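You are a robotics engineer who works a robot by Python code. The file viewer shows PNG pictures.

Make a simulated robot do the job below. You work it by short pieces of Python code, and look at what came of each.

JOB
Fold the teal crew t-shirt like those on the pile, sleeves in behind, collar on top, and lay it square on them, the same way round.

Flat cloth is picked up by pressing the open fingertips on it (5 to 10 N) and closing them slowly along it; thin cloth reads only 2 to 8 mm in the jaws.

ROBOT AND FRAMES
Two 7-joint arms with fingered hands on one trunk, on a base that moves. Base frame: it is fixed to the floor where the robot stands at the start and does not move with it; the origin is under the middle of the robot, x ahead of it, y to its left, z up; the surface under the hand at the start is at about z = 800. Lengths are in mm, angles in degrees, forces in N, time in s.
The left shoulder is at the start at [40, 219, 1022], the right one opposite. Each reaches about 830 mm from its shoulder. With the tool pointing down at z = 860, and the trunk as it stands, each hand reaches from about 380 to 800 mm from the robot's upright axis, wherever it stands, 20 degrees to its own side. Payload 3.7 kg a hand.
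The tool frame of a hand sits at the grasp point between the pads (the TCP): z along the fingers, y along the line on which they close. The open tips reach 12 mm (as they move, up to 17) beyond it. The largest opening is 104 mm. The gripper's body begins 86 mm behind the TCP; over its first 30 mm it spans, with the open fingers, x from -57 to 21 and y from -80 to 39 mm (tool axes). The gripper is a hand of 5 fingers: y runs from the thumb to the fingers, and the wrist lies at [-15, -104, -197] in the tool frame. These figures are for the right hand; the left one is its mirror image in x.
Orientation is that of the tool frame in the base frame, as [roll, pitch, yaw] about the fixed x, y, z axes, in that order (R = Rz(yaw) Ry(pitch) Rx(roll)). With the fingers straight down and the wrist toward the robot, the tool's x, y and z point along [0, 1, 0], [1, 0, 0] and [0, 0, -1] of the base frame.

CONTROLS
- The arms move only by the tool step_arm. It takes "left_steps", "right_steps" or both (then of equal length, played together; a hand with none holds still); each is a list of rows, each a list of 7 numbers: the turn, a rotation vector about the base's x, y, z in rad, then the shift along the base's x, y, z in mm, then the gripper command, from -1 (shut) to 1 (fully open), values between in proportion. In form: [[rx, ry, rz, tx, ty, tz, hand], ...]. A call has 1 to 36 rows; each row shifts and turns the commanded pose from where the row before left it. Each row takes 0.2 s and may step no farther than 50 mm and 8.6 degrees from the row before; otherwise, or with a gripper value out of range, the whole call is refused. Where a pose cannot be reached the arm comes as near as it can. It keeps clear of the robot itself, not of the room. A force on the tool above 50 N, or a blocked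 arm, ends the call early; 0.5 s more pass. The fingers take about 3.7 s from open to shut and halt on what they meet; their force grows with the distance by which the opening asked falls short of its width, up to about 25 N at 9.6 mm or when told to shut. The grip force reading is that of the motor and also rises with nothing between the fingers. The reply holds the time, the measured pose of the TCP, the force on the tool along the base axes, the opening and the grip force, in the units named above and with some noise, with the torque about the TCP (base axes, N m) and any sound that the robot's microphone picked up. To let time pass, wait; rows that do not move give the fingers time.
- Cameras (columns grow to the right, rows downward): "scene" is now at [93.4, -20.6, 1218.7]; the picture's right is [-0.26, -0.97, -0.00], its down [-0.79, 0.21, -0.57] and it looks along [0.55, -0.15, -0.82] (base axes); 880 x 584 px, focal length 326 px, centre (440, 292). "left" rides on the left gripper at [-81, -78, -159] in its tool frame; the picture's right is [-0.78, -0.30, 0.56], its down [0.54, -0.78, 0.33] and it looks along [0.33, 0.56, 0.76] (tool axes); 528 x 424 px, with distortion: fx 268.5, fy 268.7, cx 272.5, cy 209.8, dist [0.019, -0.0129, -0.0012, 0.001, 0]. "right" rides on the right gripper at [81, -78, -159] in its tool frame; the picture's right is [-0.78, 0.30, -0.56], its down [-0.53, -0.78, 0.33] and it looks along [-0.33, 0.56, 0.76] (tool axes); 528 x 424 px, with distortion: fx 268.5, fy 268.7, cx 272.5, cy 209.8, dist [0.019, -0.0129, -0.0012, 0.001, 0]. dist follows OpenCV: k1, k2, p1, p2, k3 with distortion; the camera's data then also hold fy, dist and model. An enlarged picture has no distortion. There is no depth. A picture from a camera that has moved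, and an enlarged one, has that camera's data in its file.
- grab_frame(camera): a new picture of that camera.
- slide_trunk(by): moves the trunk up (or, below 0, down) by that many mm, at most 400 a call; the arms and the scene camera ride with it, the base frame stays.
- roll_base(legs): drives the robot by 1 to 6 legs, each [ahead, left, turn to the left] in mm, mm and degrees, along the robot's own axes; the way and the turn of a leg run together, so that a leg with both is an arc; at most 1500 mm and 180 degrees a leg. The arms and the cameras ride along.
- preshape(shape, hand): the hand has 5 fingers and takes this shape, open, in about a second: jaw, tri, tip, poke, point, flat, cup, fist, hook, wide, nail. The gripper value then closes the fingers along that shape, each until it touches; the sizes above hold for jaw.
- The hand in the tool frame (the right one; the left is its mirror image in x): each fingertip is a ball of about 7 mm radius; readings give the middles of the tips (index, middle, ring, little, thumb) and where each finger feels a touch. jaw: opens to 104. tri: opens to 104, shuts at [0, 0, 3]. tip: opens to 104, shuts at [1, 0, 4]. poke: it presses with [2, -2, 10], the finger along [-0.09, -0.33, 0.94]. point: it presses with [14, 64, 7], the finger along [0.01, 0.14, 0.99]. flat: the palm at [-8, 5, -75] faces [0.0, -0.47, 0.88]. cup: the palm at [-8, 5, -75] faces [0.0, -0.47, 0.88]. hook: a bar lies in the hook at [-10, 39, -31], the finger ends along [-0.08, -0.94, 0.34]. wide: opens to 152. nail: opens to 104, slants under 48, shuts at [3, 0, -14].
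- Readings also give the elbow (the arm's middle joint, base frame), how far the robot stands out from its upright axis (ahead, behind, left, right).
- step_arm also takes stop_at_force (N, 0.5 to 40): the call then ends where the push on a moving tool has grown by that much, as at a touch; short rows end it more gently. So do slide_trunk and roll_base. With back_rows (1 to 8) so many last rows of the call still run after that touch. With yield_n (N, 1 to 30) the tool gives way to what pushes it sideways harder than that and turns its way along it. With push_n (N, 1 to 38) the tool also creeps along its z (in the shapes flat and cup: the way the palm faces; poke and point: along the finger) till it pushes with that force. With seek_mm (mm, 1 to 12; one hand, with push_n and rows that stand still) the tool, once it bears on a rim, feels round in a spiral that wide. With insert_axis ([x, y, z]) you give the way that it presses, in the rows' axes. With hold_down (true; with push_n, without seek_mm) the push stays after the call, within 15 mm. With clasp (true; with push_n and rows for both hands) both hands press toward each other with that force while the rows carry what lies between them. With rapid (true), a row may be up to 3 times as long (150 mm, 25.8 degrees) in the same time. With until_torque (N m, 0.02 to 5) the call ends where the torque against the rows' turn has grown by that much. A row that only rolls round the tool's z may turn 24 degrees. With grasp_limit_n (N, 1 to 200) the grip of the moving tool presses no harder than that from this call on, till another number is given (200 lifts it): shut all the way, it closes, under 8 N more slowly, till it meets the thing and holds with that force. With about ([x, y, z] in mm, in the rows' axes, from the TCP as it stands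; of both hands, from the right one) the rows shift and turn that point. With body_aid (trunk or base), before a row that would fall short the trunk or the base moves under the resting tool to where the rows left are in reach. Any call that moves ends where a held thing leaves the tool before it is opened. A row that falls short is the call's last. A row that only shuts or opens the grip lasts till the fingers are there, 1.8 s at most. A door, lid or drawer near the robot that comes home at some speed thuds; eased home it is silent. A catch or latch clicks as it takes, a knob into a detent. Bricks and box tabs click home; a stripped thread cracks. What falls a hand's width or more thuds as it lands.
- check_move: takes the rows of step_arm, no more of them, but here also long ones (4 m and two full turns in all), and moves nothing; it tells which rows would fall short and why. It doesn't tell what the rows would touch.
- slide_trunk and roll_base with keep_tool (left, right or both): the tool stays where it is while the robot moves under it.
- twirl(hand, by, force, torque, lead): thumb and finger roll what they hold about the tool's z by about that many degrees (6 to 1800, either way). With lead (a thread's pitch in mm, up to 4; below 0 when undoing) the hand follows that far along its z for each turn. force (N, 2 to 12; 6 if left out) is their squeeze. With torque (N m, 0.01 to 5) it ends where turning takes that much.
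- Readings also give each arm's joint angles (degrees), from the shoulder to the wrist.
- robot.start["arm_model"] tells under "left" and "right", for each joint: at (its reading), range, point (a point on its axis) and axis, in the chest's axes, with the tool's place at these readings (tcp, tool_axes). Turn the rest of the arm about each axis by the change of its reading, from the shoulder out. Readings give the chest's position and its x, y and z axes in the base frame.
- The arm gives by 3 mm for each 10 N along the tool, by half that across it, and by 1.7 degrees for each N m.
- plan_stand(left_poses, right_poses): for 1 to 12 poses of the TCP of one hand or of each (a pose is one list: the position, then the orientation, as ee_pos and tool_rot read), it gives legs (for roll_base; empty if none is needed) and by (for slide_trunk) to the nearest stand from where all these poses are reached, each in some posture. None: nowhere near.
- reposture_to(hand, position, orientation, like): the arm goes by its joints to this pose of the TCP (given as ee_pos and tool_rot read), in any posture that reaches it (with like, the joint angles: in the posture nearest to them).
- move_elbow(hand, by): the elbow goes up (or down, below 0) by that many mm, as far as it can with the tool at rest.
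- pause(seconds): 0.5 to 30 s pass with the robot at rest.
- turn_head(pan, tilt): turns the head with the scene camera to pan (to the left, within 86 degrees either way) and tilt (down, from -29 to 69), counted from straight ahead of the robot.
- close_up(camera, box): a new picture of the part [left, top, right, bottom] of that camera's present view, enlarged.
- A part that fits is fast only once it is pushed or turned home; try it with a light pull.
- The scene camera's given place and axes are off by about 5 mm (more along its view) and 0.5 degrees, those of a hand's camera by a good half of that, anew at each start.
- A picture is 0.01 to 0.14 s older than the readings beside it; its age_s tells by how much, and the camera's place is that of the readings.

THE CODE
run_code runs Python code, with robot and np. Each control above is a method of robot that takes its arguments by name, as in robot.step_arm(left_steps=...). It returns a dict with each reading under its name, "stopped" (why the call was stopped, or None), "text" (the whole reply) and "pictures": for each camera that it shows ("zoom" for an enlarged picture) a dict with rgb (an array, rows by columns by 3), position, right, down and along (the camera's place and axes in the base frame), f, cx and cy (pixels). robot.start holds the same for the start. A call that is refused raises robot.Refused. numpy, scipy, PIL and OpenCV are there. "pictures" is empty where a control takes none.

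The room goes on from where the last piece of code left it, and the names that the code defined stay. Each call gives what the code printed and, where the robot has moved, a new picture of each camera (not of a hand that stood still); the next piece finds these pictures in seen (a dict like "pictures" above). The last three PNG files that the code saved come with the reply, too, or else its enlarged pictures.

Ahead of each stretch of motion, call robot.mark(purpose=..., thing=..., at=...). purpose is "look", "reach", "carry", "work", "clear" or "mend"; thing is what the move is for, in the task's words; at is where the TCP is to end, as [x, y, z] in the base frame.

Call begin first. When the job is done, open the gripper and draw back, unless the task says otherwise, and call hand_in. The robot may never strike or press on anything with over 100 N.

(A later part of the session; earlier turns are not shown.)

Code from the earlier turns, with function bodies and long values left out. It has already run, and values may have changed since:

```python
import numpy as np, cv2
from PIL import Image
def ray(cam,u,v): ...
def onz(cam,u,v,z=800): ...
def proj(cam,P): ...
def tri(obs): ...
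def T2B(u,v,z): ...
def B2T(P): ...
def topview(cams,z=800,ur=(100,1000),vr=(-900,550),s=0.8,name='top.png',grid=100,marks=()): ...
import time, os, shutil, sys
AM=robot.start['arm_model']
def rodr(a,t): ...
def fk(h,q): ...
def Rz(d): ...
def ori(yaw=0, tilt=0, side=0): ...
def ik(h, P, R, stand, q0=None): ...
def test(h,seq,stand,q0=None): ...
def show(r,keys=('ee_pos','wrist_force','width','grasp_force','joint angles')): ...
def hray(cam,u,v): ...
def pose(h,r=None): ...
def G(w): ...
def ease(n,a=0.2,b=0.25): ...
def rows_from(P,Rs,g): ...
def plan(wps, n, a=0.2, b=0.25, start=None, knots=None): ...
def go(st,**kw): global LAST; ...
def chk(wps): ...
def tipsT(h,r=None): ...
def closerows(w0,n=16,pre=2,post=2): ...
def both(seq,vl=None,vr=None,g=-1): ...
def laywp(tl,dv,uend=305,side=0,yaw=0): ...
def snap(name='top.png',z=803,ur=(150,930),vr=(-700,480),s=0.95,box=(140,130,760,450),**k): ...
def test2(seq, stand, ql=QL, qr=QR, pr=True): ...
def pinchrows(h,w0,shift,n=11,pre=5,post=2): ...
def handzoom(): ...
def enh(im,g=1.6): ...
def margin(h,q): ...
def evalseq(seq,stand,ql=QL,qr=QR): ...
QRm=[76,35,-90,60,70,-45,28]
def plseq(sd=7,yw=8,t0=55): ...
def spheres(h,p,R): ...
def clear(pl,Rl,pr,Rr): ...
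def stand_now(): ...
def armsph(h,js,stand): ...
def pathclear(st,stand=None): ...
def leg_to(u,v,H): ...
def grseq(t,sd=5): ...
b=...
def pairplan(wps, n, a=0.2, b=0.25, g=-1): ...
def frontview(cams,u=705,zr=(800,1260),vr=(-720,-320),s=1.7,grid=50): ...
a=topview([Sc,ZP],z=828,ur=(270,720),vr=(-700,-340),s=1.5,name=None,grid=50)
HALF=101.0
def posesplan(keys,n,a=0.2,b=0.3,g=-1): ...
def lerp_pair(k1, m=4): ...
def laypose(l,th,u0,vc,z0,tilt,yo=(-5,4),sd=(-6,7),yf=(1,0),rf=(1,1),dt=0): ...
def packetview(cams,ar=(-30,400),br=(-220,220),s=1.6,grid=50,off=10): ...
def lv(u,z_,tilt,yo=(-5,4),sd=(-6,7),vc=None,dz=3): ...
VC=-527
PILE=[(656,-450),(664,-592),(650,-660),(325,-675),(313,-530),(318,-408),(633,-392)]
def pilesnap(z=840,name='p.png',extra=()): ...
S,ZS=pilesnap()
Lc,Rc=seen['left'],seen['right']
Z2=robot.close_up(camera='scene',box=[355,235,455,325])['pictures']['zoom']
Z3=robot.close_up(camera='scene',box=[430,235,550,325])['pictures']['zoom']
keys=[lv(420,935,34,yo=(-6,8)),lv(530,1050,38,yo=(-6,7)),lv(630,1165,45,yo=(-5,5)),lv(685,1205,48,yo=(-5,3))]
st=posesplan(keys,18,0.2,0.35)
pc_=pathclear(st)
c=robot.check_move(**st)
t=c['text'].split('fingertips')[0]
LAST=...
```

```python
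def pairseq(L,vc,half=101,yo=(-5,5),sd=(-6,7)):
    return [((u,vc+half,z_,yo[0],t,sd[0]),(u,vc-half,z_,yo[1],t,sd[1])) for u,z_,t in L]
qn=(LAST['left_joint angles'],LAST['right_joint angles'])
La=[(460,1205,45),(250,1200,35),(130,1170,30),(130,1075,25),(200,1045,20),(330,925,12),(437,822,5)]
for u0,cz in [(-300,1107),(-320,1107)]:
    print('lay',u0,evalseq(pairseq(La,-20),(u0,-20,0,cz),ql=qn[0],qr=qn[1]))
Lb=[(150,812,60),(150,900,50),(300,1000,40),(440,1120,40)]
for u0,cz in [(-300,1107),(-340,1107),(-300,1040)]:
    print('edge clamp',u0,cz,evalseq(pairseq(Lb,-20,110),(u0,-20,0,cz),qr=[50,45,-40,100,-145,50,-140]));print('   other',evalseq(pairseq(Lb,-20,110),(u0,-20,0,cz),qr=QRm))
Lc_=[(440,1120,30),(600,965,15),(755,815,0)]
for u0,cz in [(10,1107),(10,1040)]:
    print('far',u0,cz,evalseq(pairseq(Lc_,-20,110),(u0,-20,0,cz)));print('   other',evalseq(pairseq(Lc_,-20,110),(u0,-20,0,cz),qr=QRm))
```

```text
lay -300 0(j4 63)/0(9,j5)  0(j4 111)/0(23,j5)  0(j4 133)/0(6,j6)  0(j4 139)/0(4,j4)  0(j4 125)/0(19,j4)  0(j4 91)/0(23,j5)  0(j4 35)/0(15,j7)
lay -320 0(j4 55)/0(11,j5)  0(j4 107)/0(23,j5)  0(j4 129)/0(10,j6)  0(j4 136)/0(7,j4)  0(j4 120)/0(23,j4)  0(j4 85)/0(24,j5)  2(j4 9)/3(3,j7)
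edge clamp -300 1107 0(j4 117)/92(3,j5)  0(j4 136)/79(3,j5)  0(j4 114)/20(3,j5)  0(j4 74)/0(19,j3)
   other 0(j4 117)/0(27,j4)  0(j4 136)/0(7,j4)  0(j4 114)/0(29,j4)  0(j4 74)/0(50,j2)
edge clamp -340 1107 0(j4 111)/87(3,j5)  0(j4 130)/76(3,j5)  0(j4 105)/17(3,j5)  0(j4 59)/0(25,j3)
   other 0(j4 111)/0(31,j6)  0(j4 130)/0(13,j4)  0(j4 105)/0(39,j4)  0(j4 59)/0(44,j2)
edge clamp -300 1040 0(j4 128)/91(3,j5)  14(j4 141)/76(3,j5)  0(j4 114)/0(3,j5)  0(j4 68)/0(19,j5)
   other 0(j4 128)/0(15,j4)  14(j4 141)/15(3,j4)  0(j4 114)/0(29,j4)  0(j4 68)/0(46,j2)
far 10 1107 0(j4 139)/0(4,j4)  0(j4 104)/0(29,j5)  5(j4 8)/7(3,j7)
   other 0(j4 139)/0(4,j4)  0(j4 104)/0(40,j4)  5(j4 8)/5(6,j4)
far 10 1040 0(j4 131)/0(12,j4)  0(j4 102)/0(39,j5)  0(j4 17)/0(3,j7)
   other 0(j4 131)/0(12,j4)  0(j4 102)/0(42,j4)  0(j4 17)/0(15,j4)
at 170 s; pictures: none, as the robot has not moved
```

```python
robot.mark(purpose='mend',thing='folded t-shirt, side folds unrolled',at=list(T2B(437,81,822)))
r=robot.roll_base(legs=[leg_to(-305,-20,0)]);LAST={**LAST,**r};show(LAST)
VC=-20
def lvv(u,z_,tilt,yo=(-5,5),sd=(-6,7)): return lv(u,z_,tilt,yo=yo,sd=sd,vc=VC)
keys=[lvv(330,1200,40),lvv(165,1180,30),lvv(128,1125,26),lvv(135,1078,24),lvv(200,1040,20),lvv(330,925,12),lvv(410,848,8),lvv(436,826,6)]
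st=posesplan(keys,34,0.1,0.2)
pc_=pathclear(st);c=robot.check_move(**st);t=c['text'].split('fingertips')[0];print(min(pc_),t[:500])
```

```text
stopped: None clock 174.3
left T [ 459.8   62.6 1203.9] y [0.65 0.18 0.74] z [ 0.74  0.05 -0.67] F [ 1.  -1.  -0.8] w 6.0 g 24.7 q [ 95.  12. -66.  61.  11. -63.  66.]
right T [ 507.9 -132.1 1207.7] y [0.66 0.12 0.74] z [ 0.69  0.3  -0.66] F [ 0.1  0.5 -1. ] w 1.4 g 24.9 q [  95.   13.  -56.   38. -122.   30. -168.]
base [-307.4  -23.5] 0.2 chest z 1108.3 out [840.0, 380.0, 340.0, 350.0]
(22, 0, 0) every row is in reach
left
at 176 s; pictures: scene, right, left
```

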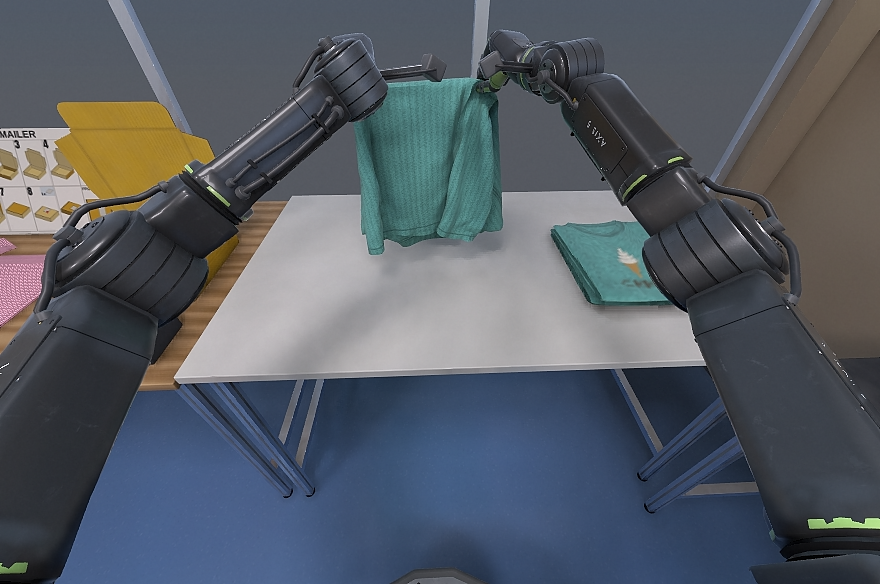

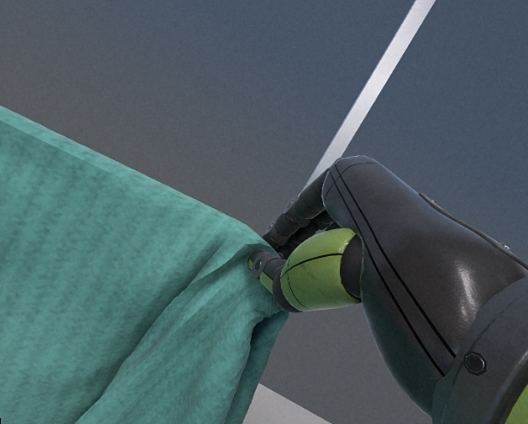

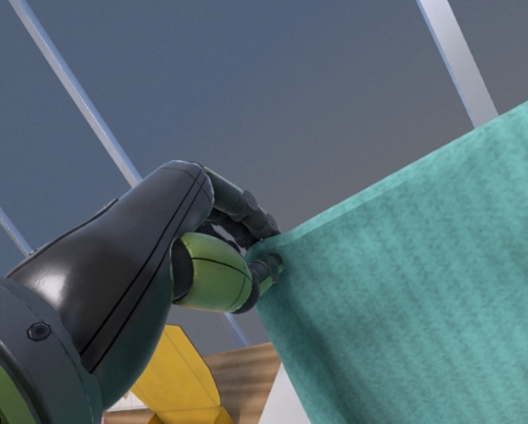

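```python
keys=[lvv(330,1200,40),lvv(165,1182,30),lvv(122,1160,27)]
st=posesplan(keys,17,0.25,0.5)
c=robot.check_move(**st);t=c['text'].split('fingertips')[0];print(t[:300])
if 'every row' in t:
    r=go(st)
    r=robot.turn_head(pan=0,tilt=50);LAST={**LAST,**r}
```

```text
every row is in reach
left 
stopped: None clock 181.2
left T [ 121.4   80.3 1159.6] y [ 0.89 -0.03  0.45] z [ 0.44 -0.13 -0.89] F [ 0.1 -0.2 -0.7] w 5.5 g 25.2 q [ 102.   41.  -58.  133.   59. -102.   79.]
right T [ 121.4 -120.4 1162.6] y [0.89 0.02 0.46] z [ 0.45  0.15 -0.88] F [ 0.3 -0.4 -0.9] w 1.2 g 25.4 q [ 103.   40.  -59.  132. -121.  102.  -99.]
base [-307.4  -23.5] 0.2 chest z 1108.0 out [460.0, 380.0, 490.0, 490.0]
at 183 s; pictures: scene, right, left
```

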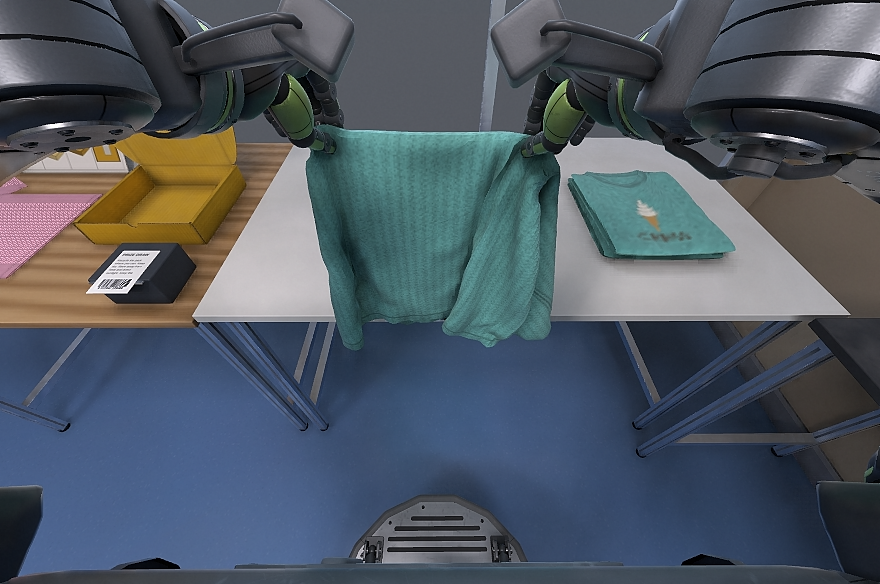

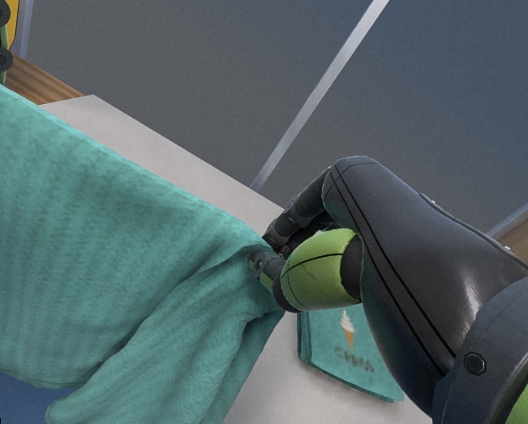

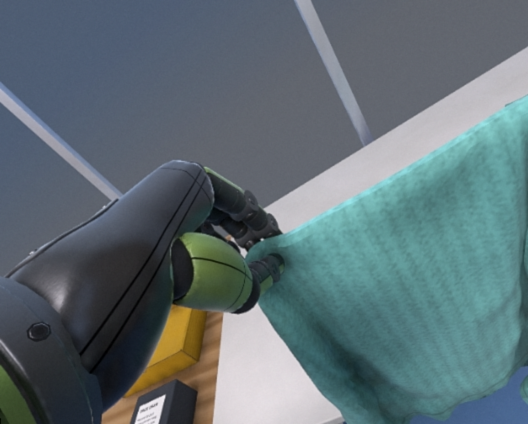

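```python
for ub,tb in [(106,22),(110,18),(115,18)]:
    keys=[lvv(ub,1135,tb+2),lvv(ub+8,1082,tb),lvv(200,1042,18),lvv(330,925,12),lvv(410,848,8),lvv(436,828,6)]
    st=posesplan(keys,24,0.15,0.25)
    pc_=pathclear(st);c=robot.check_move(**st);t=c['text'].split('fingertips')[0];print(ub,min(pc_),t[:300])
    if 'every row' in t: break
if 'every row' in t:
    r=go(st)
    S,ZS=snap(box=(280,170,620,400),ur=(50,560),vr=(-300,260),s=1.5,grid=50,z=808)
```

```text
106 (34, 0, 0) every row is in reach
left 
stopped: None clock 187.8
left T [436.   80.  827.5] y [ 0.99 -0.08  0.11] z [ 0.1  -0.12 -0.99] F [-0.1 -0.2  0. ] w 5.3 g 25.1 q [ 75.  12. -74.  39.  56. -45.  30.]
right T [ 436.7 -120.9  830.8] y [0.99 0.07 0.1 ] z [ 0.09  0.13 -0.99] F [-0.7  0.3 -0.1] w 1.2 g 24.7 q [  77.   11.  -79.   38. -119.   44. -149.]
base [-307.4  -23.5] 0.2 chest z 1108.6 out [790.0, 370.0, 340.0, 330.0]
at 188 s; pictures: scene, right, left, top.png
```

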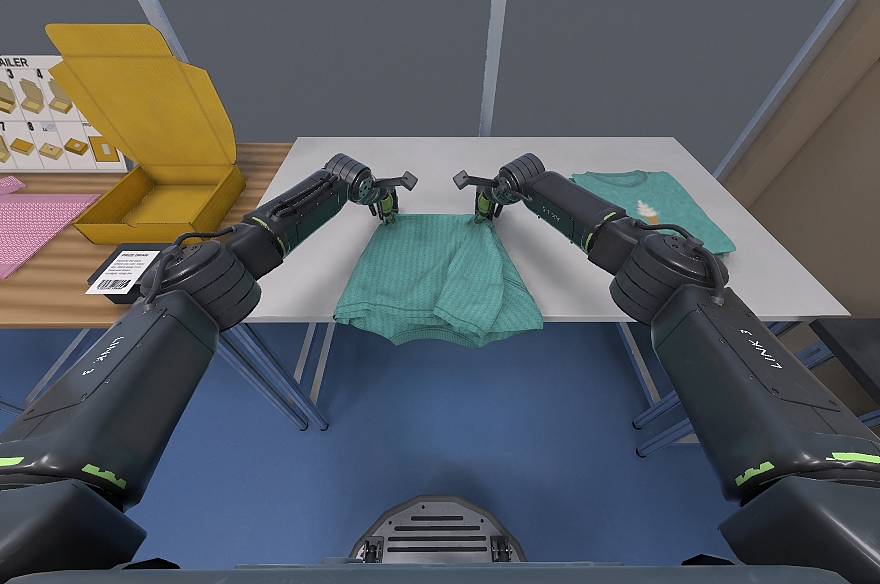

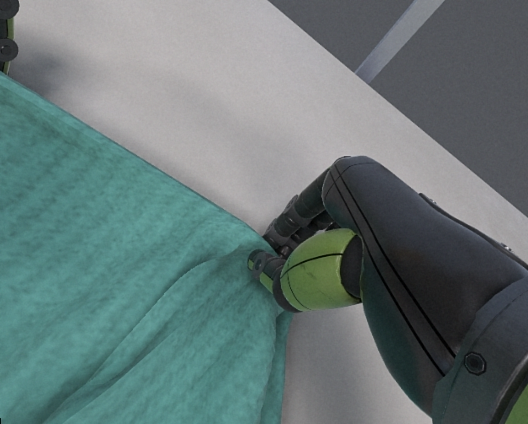

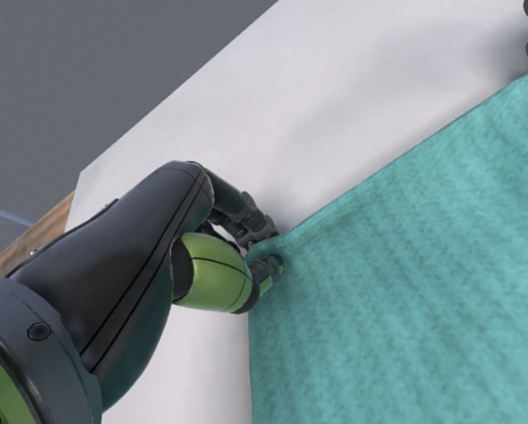

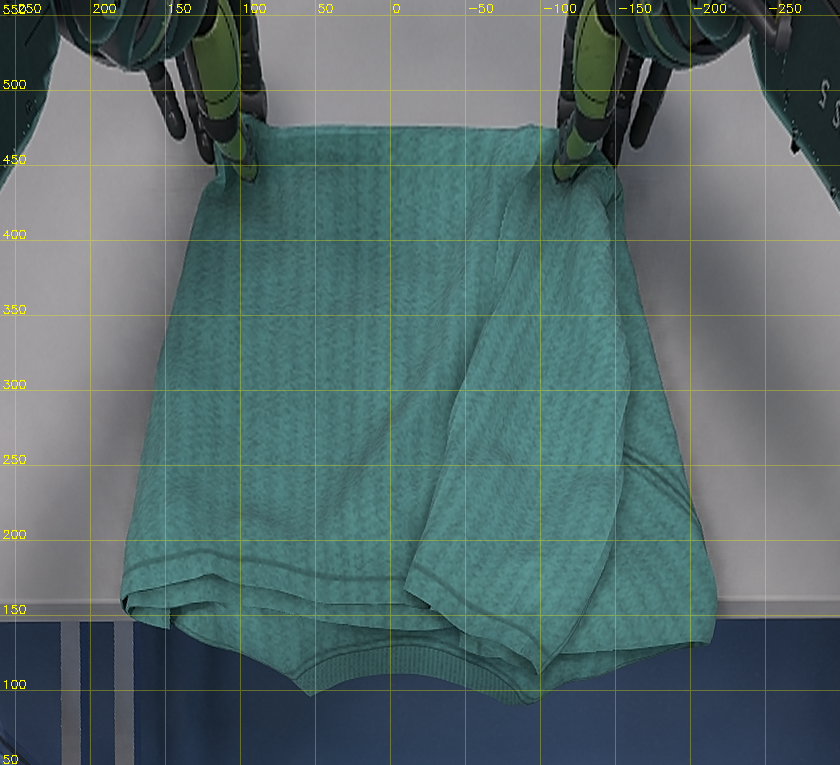

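```python
r=robot.roll_base(legs=[[55,0,0]]);LAST={**LAST,**r};show(LAST)
pl_,pr_=B2T(pose('left')[0]),B2T(pose('right')[0])
robot.mark(purpose='clear',thing='fold end of the t-shirt',at=list(T2B(pl_[0],pl_[1],900)))
st=plan({'left':[(pl_[0]+2,pl_[1],817,pose('left')[1],-1)],'right':[(pr_[0]+2,pr_[1],820,pose('right')[1],-1)]},2,0,0)
for h in ('left','right'):
    st[h+'_steps']+=[[0,0,0,*[float(x) for x in T2B(1.2,0,3)],G(8+7*i)] for i in range(5)]+[[0,0,0,*[float(x) for x in T2B(0,0,dz)],G(42)] for dz in (6,14,22,22,12)]
c=robot.check_move(**st);t=c['text'].split('fingertips')[0];print(t[:300])
if 'every row' in t:
    r=go(st)
    S,ZS=snap(box=(280,170,620,400),ur=(80,590),vr=(-300,260),s=1.5,grid=50,z=812)
    Image.fromarray(ZS['rgb']).save('a.png')
```

```text
stopped: None clock 189.7
left T [491.3  81.5 828.2] y [ 0.99 -0.08  0.11] z [ 0.1  -0.12 -0.99] F [-0.1 -0.5  0.6] w 5.3 g 25.6 q [ 75.  11. -74.  39.  57. -45.  30.]
right T [ 493.  -119.9  831. ] y [0.99 0.07 0.1 ] z [ 0.09  0.13 -0.99] F [-0.3  0.4 -0.2] w 1.2 g 25.2 q [  78.   11.  -79.   38. -118.   44. -149.]
base [-250.9  -27.5] 0.2 chest z 1108.6 out [790.0, 370.0, 340.0, 330.0]
every row is in reach
left 
stopped: None clock 192.7
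left T [499.7  81.9 907.7] y [ 0.99 -0.08  0.11] z [ 0.1  -0.12 -0.99] F [ 0.2 -0.   0. ] w 42.3 g 0.1 q [ 82.  11. -70.  39.  59. -53.  26.]
right T [ 501.8 -119.8  911.8] y [0.99 0.07 0.1 ] z [ 0.09  0.13 -0.99] F [-0.  -0.2  0. ] w 41.4 g 0.0 q [  85.   10.  -77.   37. -114.   51. -152.]
base [-250.9  -27.5] 0.2 chest z 1108.6 out [810.0, 370.0, 340.0, 330.0]
at 193 s; pictures: scene, right, left, top.png, a.png
```

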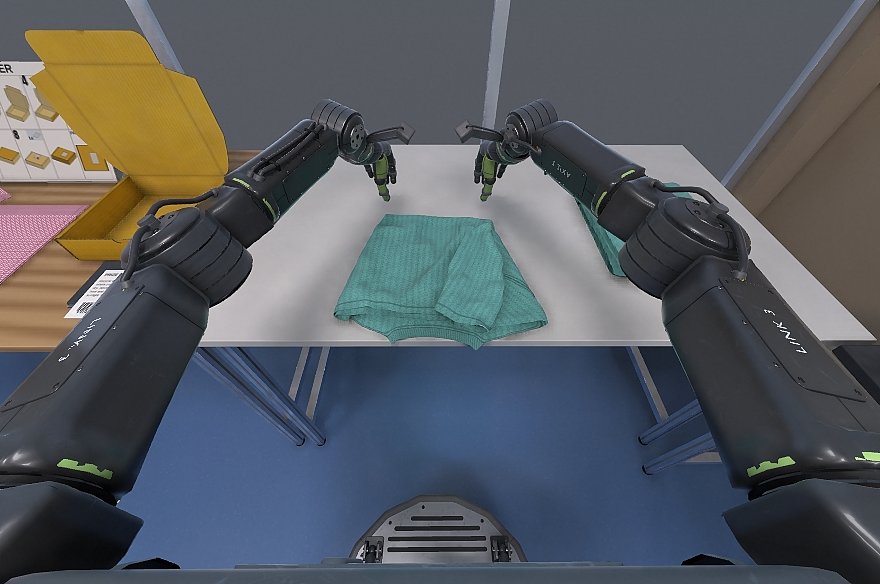

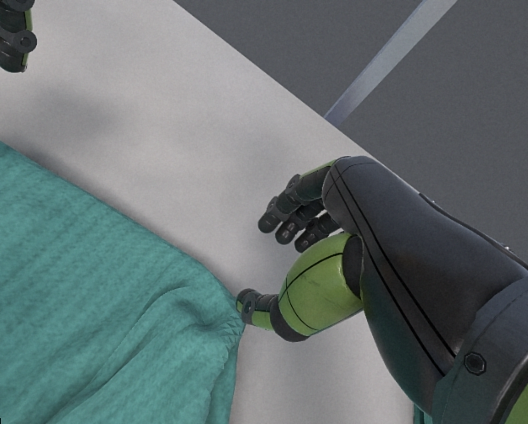

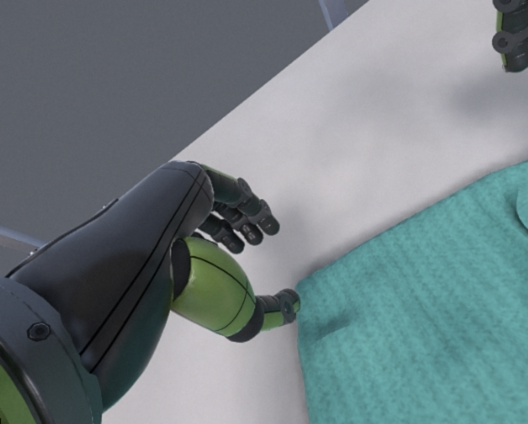

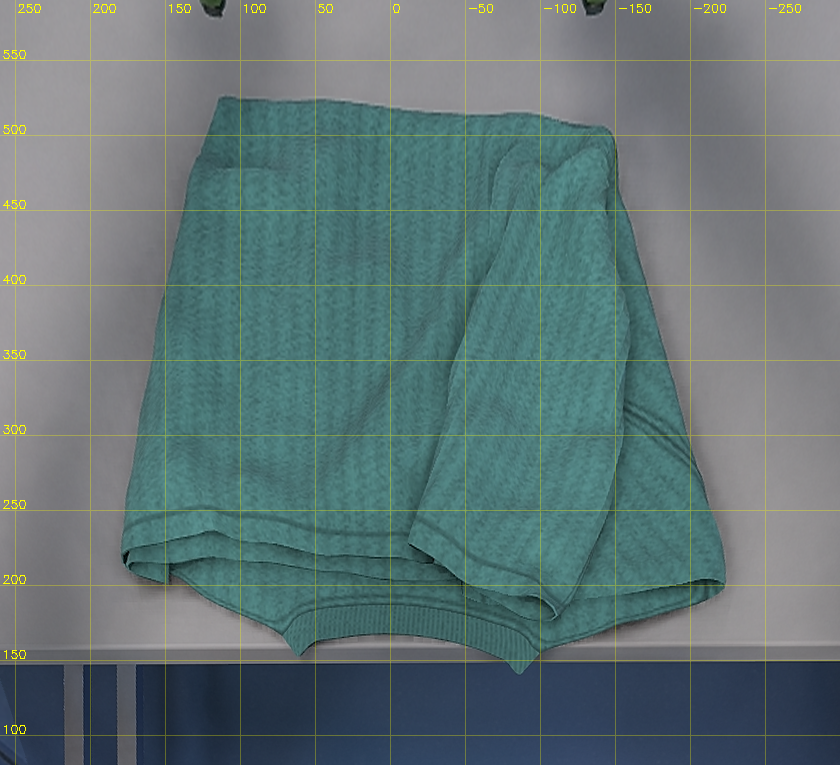

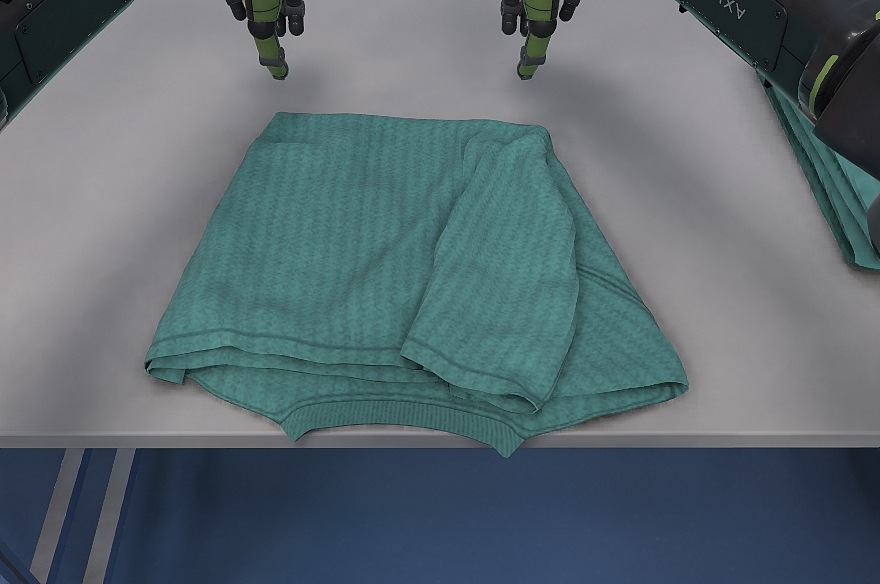

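```python
import inspect
print(stand_now())
print(pose('left'), pose('right'))
```

```text
(np.float64(-250.85642787466915), np.float64(-27.53511565185296), np.float64(0.1999999999999993), 1108.6)
(array([503.7, -52. , 907.7]), array([[ 0.34321293,  0.93720568,  0.06205157],
       [ 0.93282542, -0.33239951, -0.13909457],
       [-0.10973431,  0.10562234, -0.98833309]])) (array([ 452.8, -247.2,  911.8]), array([[ 0.17576478,  0.97718588,  0.11922456],
       [ 0.97685956, -0.18812189,  0.10176221],
       [ 0.12186934,  0.09857944, -0.98763858]]))
at 193 s; pictures: none, as the robot has not moved
```

```python
S,ZS=snap(box=(260,120,620,360),ur=(80,620),vr=(-330,300),s=1.6,grid=50,z=808)
Image.fromarray(S['rgb']).save('a.png')
Image.fromarray(ZS['rgb']).save('z.png')
```

```text
at 193 s; pictures: top.png, a.png, z.png
```

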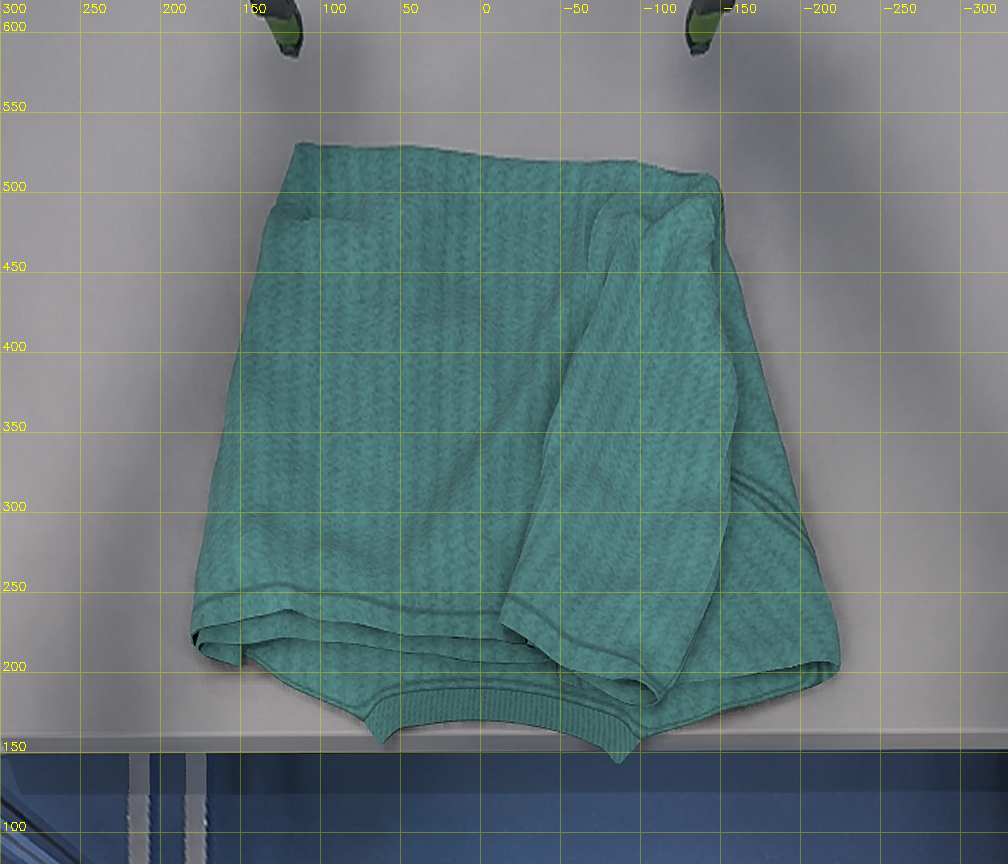

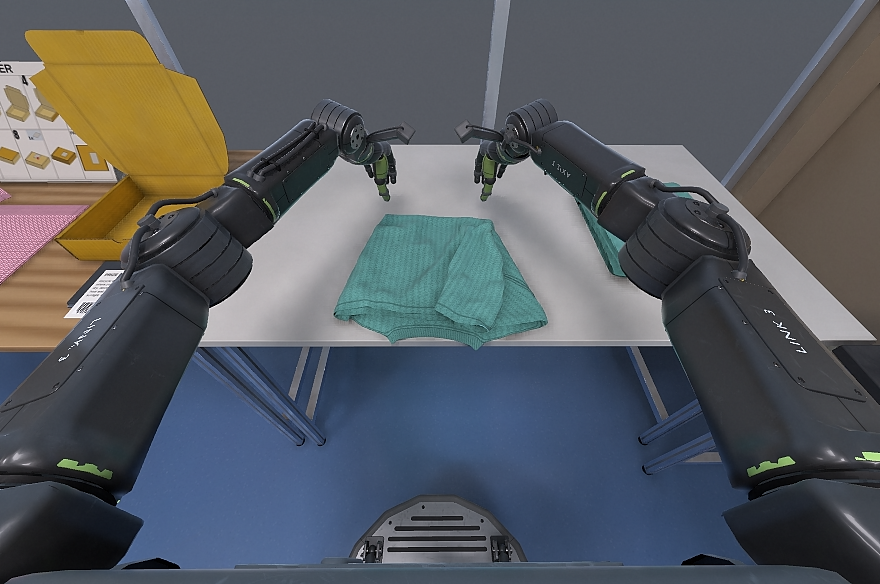

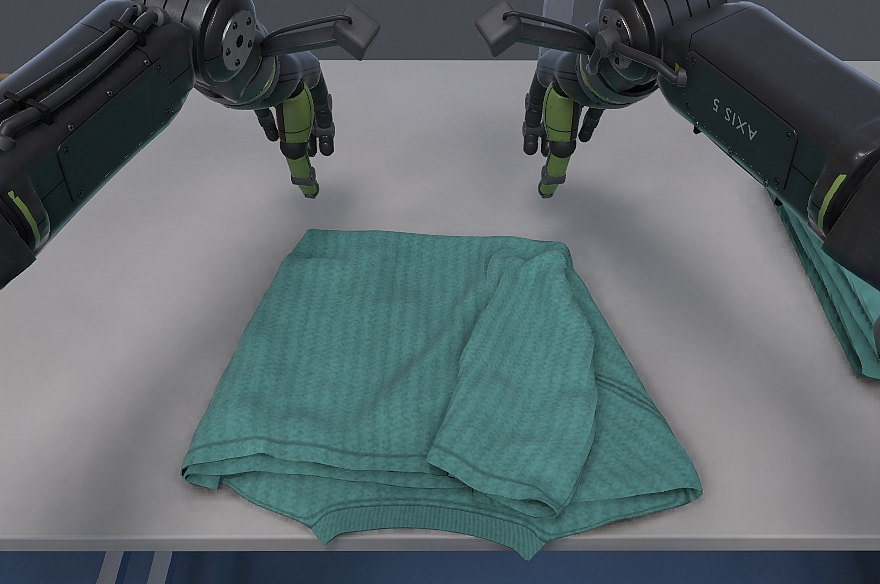

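```python
z1=robot.close_up(camera='scene',box=[425,285,555,360])['pictures']['zoom']
z2=robot.close_up(camera='scene',box=[325,280,445,350])['pictures']['zoom']
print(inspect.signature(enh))
Image.fromarray(enh(z1['rgb'])).save('a.png');Image.fromarray(enh(z2['rgb'])).save('b.png')
```

```text
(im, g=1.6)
at 193 s; pictures: a.png, b.png
```

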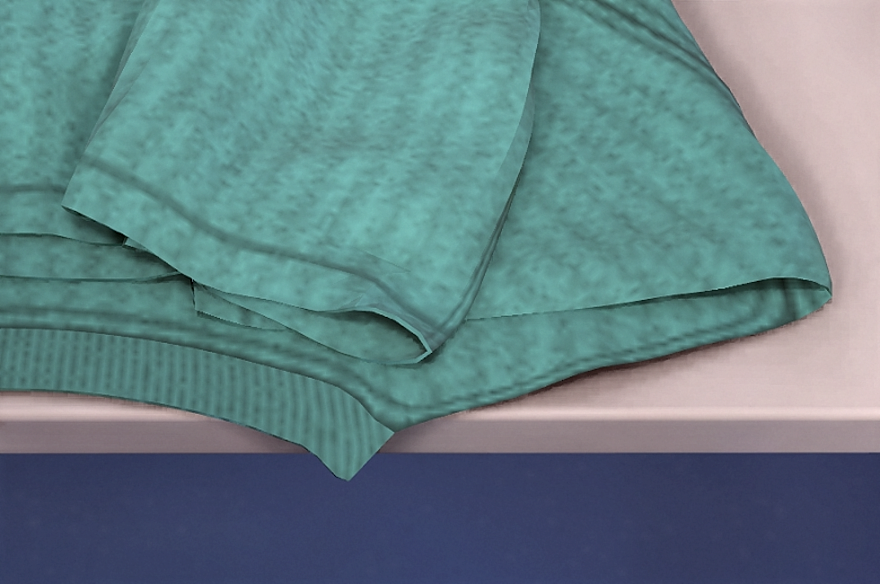

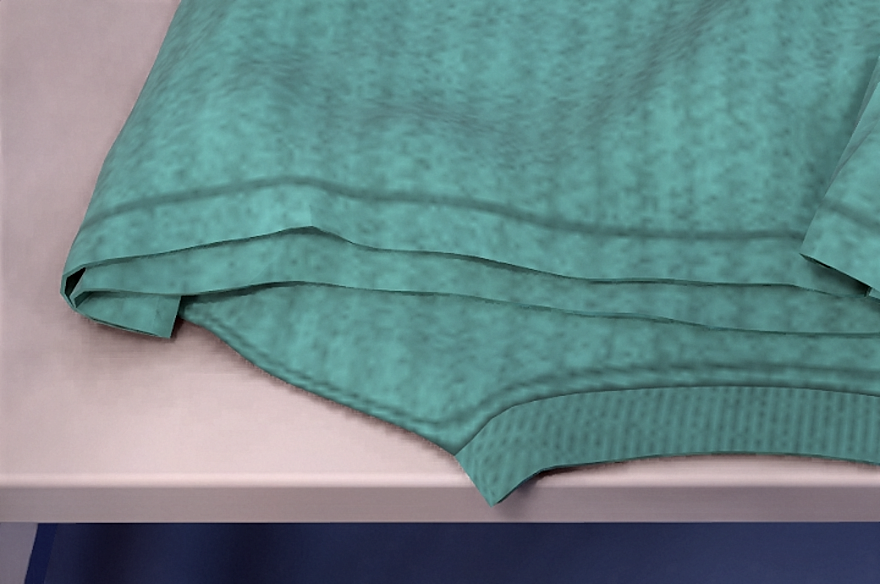

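```python
print(AM['right']['range'],AM['left']['range'])
qlN=LAST['left_joint angles'];qrN=LAST['right_joint angles']
up=[(400,900,0),(250,860,0),(250,820,0),(205,820,0),(290,910,0),(380,1000,0),(470,1075,0)]
dn=[(470,1075,0),(560,1000,0),(650,910,0),(745,825,0),(790,825,10),(810,825,20)]
for nm,q in (('flip',qrN),('mirror',QRm)):
    print(nm)
    for cz in (1108,1050):
        print(' up',cz,evalseq(pairseq(up,-17,120,(0,0),(0,0)),(-251,-27.5,0,cz),qlN,q))
        for bu in (-40,0):
            print(' dn',cz,bu,evalseq(pairseq(up[-1:]+dn,-17,120,(0,0),(0,0)),(bu,-20,0,cz),qlN,q))
print('drag pose',[ik('right',T2B(u,-55,820),ori(0,0,0),stand_now(),q)[:3] for u in (250,205) for q in (qrN,QRm)])
```

```text
[[-66.0, 170.0], [-23.0, 147.0], [-147.0, 147.0], [2.0, 144.0], [-164.0, 164.0], [-115.0, 115.0], [-172.0, 172.0]] [[-66.0, 170.0], [-23.0, 147.0], [-147.0, 147.0], [2.0, 144.0], [-164.0, 164.0], [-115.0, 115.0], [-172.0, 172.0]]
flip
 up 1108 0(j4 73)/0(39,j5)  0(j4 113)/0(28,j5)  0(j4 111)/0(23,j5)  0(j4 121)/0(20,j5)  0(j4 105)/0(33,j6)  0(j4 77)/0(34,j6)  0(j4 24)/0(11,j7)
 dn 1108 -40 0(j4 103)/0(21,j6)  0(j4 103)/0(21,j6)  0(j4 86)/0(34,j6)  0(j4 58)/0(36,j7)  41(j4 8)/42(5,j4)  59(j4 8)/59(5,j4)  57(j4 8)/57(5,j4)
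 dn 1108 0 0(j4 112)/0(18,j6)  0(j4 112)/0(18,j6)  0(j4 97)/0(31,j6)  0(j4 73)/0(42,j5)  2(j4 9)/3(6,j4)  18(j4 8)/19(5,j4)  16(j4 7)/16(5,j4)
 up 1050 0(j4 73)/0(41,j6)  0(j4 114)/0(30,j6)  0(j4 114)/0(31,j4)  0(j4 124)/0(21,j4)  0(j4 104)/0(29,j6)  0(j4 73)/0(30,j6)  11(j4 8)/13(4,j7)
 dn 1050 -40 0(j4 96)/0(17,j6)  0(j4 96)/0(17,j6)  0(j4 82)/0(30,j6)  0(j4 57)/0(33,j7)  36(j4 8)/36(5,j4)  51(j4 8)/51(5,j4)  47(j4 8)/47(5,j4)
 dn 1050 0 0(j4 105)/0(15,j6)  0(j4 105)/0(15,j6)  0(j4 93)/0(27,j6)  0(j4 72)/0(42,j7)  0(j4 19)/0(14,j7)  11(j4 8)/11(5,j4)  5(j4 7)/5(5,j4)
mirror
 up 1108 0(j4 73)/0(47,j2)  0(j4 113)/0(31,j4)  0(j4 111)/0(33,j4)  0(j4 121)/0(23,j4)  0(j4 105)/0(37,j6)  0(j4 77)/0(37,j6)  0(j4 24)/0(18,j4)
 dn 1108 -40 0(j4 103)/0(26,j6)  0(j4 103)/0(26,j6)  0(j4 86)/0(38,j6)  0(j4 58)/0(41,j2)  41(j4 8)/42(5,j4)  59(j4 8)/59(5,j4)  57(j4 8)/57(5,j4)
 dn 1108 0 0(j4 112)/0(23,j6)  0(j4 112)/0(23,j6)  0(j4 97)/0(35,j6)  0(j4 73)/0(48,j2)  2(j4 9)/3(6,j4)  18(j4 8)/19(5,j4)  16(j4 7)/16(5,j4)
 up 1050 0(j4 73)/0(45,j6)  0(j4 114)/0(30,j4)  0(j4 114)/0(31,j4)  0(j4 124)/0(21,j4)  0(j4 104)/0(33,j6)  0(j4 73)/0(34,j6)  11(j4 8)/13(5,j4)
 dn 1050 -40 0(j4 96)/0(22,j6)  0(j4 96)/0(22,j6)  0(j4 82)/0(35,j6)  0(j4 57)/0(41,j2)  36(j4 8)/36(5,j4)  51(j4 8)/51(5,j4)  47(j4 8)/47(5,j4)
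 dn 1050 0 0(j4 105)/0(20,j6)  0(j4 105)/0(20,j6)  0(j4 93)/0(32,j6)  0(j4 72)/0(46,j6)  0(j4 19)/0(16,j4)  11(j4 8)/11(5,j4)  5(j4 7)/5(5,j4)
drag pose [(array([  71.13737221,   23.77580846,  -84.78042281,  103.79668118,
       -143.65455003,   84.76840746,  -99.60097262]), np.float64(0.025643245575823957), np.float64(0.0046046728386179014)), (array([ 75.16993387,  23.96362852, -89.61776776, 103.82503291,
        38.80285902, -82.35809365,  83.59573234]), np.float64(0.020331363336562838), np.float64(0.004488345033067847)), (array([  69.01697939,   25.13921613,  -85.04082864,  113.22506588,
       -145.9153346 ,   90.93175569,  -94.63074292]), np.float64(0.02734033564905237), np.float64(0.004821770854800625)), (array([ 72.9785843 ,  25.32064853, -89.40884602, 113.2519655 ,
        36.31017263, -88.72079783,  88.54687216]), np.float64(0.022744480939629694), np.float64(0.004799940785795611))]
at 193 s; pictures: none, as the robot has not moved
```

```python
st=plan({'left':[(380,102,885,ori(-4,2,-6),G(42)),(272,117,848,ori(-4,0,-6),G(42))],
         'right':[(360,-100,888,ori(4,2,7),G(42)),(232,-86,852,ori(2,0,7),G(42))]},10,0.25,0.35)
print(pathclear(st));print(robot.check_move(**st)['text'].split('fingertips')[0])
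```

```text
[(38, 0, 0), (37, 0, 0), (36, 0, 0), (36, 0, 0), (36, 0, 0), (37, 0, 0), (38, 0, 0), (39, 0, 0), (39, 0, 0), (40, 0, 0)]
every row is in reach
left
at 193 s; pictures: scene
```

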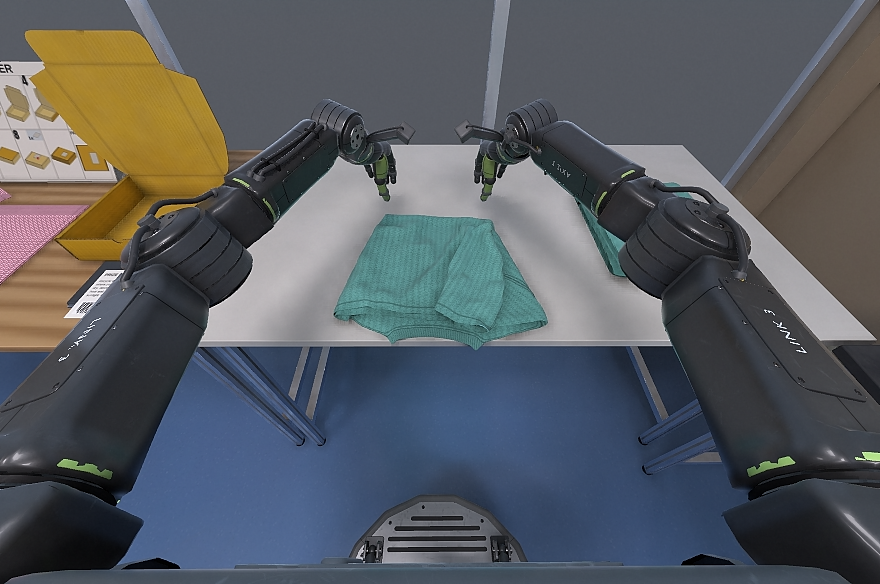

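```python
robot.mark(purpose='mend',thing='teal crew t-shirt (hem corners, to open the half fold again)',at=[float(x) for x in T2B(272,117,815)])
r=go(st)
Lc=r['pictures']['left'];Rc=r['pictures']['right']
mk=[tuple(t[:2]) for h in ('left','right') for t in tipsT(h)]
a=topview([Lc],z=812,ur=(140,380),vr=(0,240),s=2.2,name=None,grid=20,marks=mk)
b=topview([Rc],z=817,ur=(140,380),vr=(-220,20),s=2.2,name=None,grid=20,marks=mk)
Image.fromarray(np.hstack([a,b])).save('top.png')
```

```text
stopped: None clock 195.2
left T [271.3 116.8 848.3] y [ 1.   -0.07  0.01] z [-0.   -0.11 -0.99] F [ 0.2  0.3 -0.1] w 42.3 g 0.0 q [ 69.  46. -76. 110.  46. -70.  64.]
right T [230.  -85.5 851.2] y [ 1.    0.03 -0.  ] z [-0.    0.13 -0.99] F [-0.2 -0.3 -0.1] w 41.4 g 0.0 q [  75.   36.  -85.  116. -138.   78.  -97.]
base [-250.9  -27.5] 0.2 chest z 1109.1 out [590.0, 380.0, 500.0, 460.0]
Traceback (most recent call last):
  File "code93", line 3, in <module>
    Lc=r['pictures']['left'];Rc=r['pictures']['right']
       ~~~~~~~~~~~~~^^^^^^^^
KeyError: 'left'
at 195 s; pictures: scene, right, left
```

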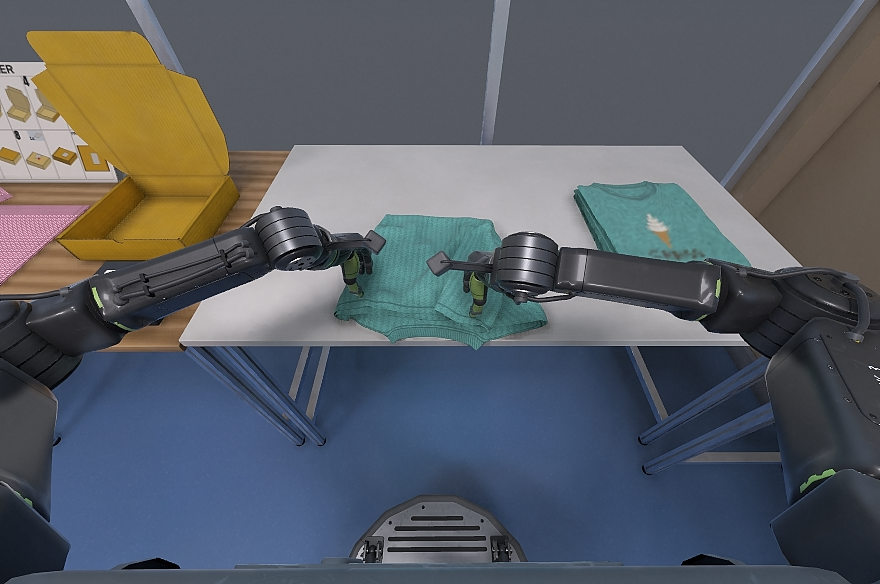

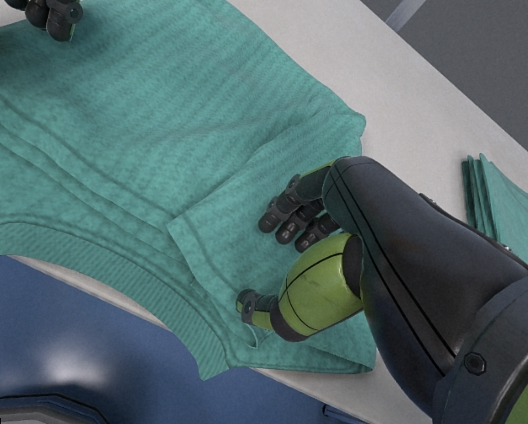

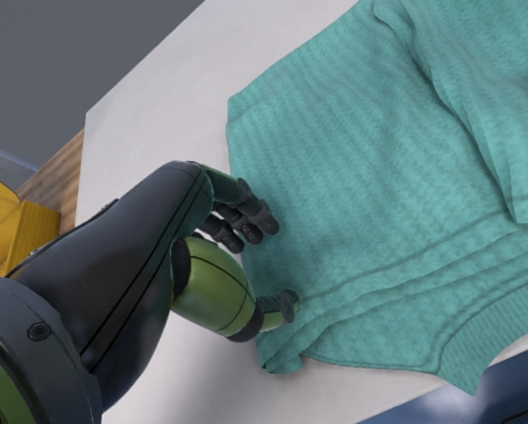

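```python
Lc=seen['left'];Rc=seen['right']
mk=[tuple(t[:2]) for h in ('left','right') for t in tipsT(h)]
a=topview([Lc],z=812,ur=(140,380),vr=(0,240),s=2.2,name=None,grid=20,marks=mk)
b=topview([Rc],z=817,ur=(140,380),vr=(-220,20),s=2.2,name=None,grid=20,marks=mk)
Image.fromarray(enh(np.hstack([a,b]),1.3)).save('top.png')
print(np.round(mk))
```

```text
[[ 299.  108.]
 [ 300.  125.]
 [ 302.  143.]
 [ 304.  157.]
 [ 242.  119.]
 [ 258.  -78.]
 [ 258.  -95.]
 [ 260. -113.]
 [ 261. -129.]
 [ 200.  -86.]]
at 195 s; pictures: top.png
```

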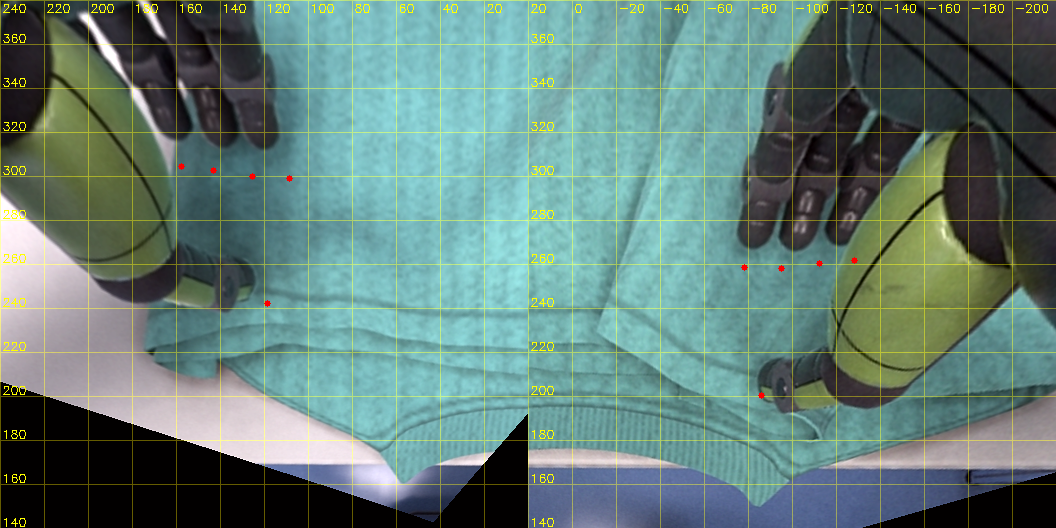

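```python
st=plan({'left':[(274,117,829,ori(-4,0,-6),G(42))],'right':[(235,-86,836,ori(2,0,7),G(42))]},3,0.1,0.4)
r=go(st)
r=go({'left_steps':pinchrows('left',42,0),'right_steps':pinchrows('right',42,0)},push_n=7)
print([l for l in r['text'].split('\n') if 'touch' in l or 'push' in l])
```

```text
stopped: None clock 196.3
left T [274.3 117.  828.6] y [ 1.   -0.07 -0.01] z [-0.01 -0.1  -0.99] F [0.2 0.4 0. ] w 42.3 g 0.0 q [ 67.  45. -77. 108.  44. -68.  64.]
right T [235.9 -86.  836.6] y [1.   0.03 0.  ] z [-0.    0.12 -0.99] F [-0.2 -0.3  0.2] w 41.4 g 0.0 q [  73.   36.  -86.  114. -140.   76.  -98.]
base [-250.9  -27.5] 0.2 chest z 1109.1 out [590.0, 380.0, 500.0, 450.0]
stopped: None clock 202.3
left T [275.7 114.6 814.2] y [ 1.   -0.07  0.01] z [-0.   -0.1  -0.99] F [ 1.2 -0.4  8.4] w 9.2 g 24.6 q [ 65.  44. -77. 107.  42. -67.  64.]
right T [236.8 -82.7 820.8] y [1.   0.04 0.01] z [ 0.    0.12 -0.99] F [1.1 0.8 7.6] w 10.6 g 25.0 q [  72.   35.  -87.  113. -142.   75.  -97.]
base [-250.9  -27.5] 0.2 chest z 1109.2 out [580.0, 380.0, 500.0, 450.0]
[]
at 203 s; pictures: scene, right, left
```

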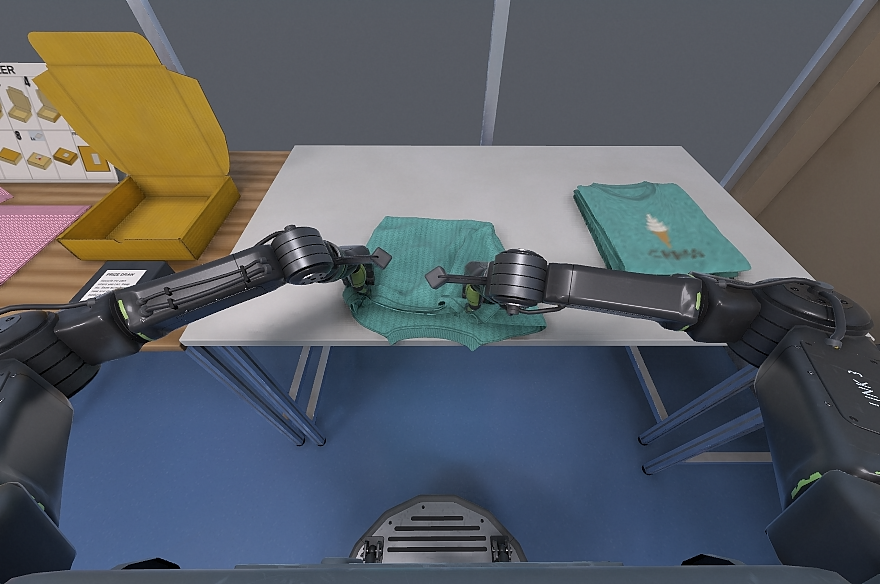

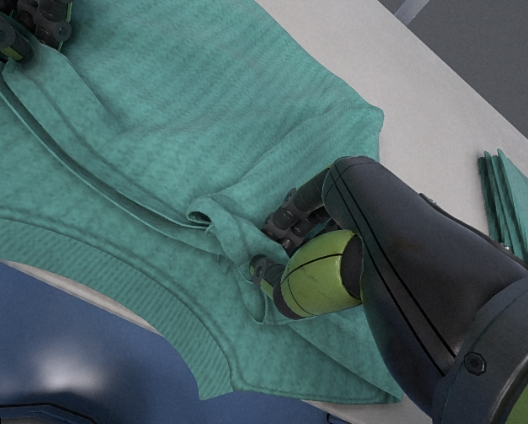

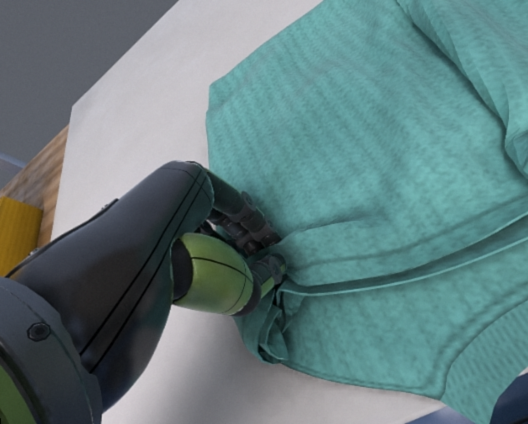

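```python
zr=robot.close_up(camera='right',box=[165,185,345,345])['pictures']['zoom']
zl=robot.close_up(camera='left',box=[200,205,380,375])['pictures']['zoom']
Image.fromarray(enh(zl['rgb'])).save('a.png');Image.fromarray(enh(zr['rgb'])).save('b.png')
S,ZS=snap(box=(260,120,620,360),ur=(80,620),vr=(-330,300),s=1.4,grid=50,z=808)
print(LAST['text'][:1500])
```

```text
clock: 202.3
left_ee_pos: [296.1, 38.3, 814.2]
left_tool_rot: [179.7, 5.8, 70.7]
left_wrist_force: [1.1, -0.7, 8.4]
left_mean force: [1.22, -0.19, 5.42]
left_moment: [0.06, -0.07, -0.04]
left_width: 9.2
left_grasp_force: 24.6
left_shape: jaw
left_fingertips: [[-4.0, 12.6, 3.5], [10.0, 11.1, 1.7], [27.9, 8.7, 1.1], [42.5, 10.2, -11.4], [-0.9, -2.1, -0.3]]
left_joint angles: [65.2, 43.9, -77.0, 106.6, 41.9, -66.7, 64.3]
left_elbow: [114.9, 385.1, 1012.0]
right_ee_pos: [206.8, -141.9, 820.8]
right_tool_rot: [179.5, -7.0, 77.0]
right_wrist_force: [1.3, 0.5, 7.6]
right_mean force: [0.84, -0.58, 5.35]
right_moment: [-0.01, -0.17, 0.04]
right_width: 10.6
right_grasp_force: 25.0
right_shape: jaw
right_fingertips: [[5.2, 13.9, 4.0], [-10.7, 13.8, 2.6], [-27.1, 9.5, 1.2], [-43.2, 9.2, -11.8], [2.4, -5.4, 0.2]]
right_joint angles: [71.7, 34.8, -86.9, 112.6, -142.5, 74.9, -96.9]
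right_elbow: [-58.2, -407.1, 1026.0]
left joints allow a turn about the tool's z of: [190.0, -130.0]
right joints allow a turn about the tool's z of: [300.0, -50.0]
trunk travel left (down, up): [-346.0, 125.0]
robot x, y, heading: [-249.3, 39.2, -15.0]
stands out: [580.0, 380.0, 500.0, 450.0]
chest position: [-246.4, 41.5, 1109.2]
chest axes: [[0.9659, -0.2589, -0.0008], [0.2589, 0.9659, -0.0002], [0.0008, 0.0, 1.0]]
head pan, tilt: [0.0, 50.0]
at 206 s; pictures: a.png, b.png, top.png
```

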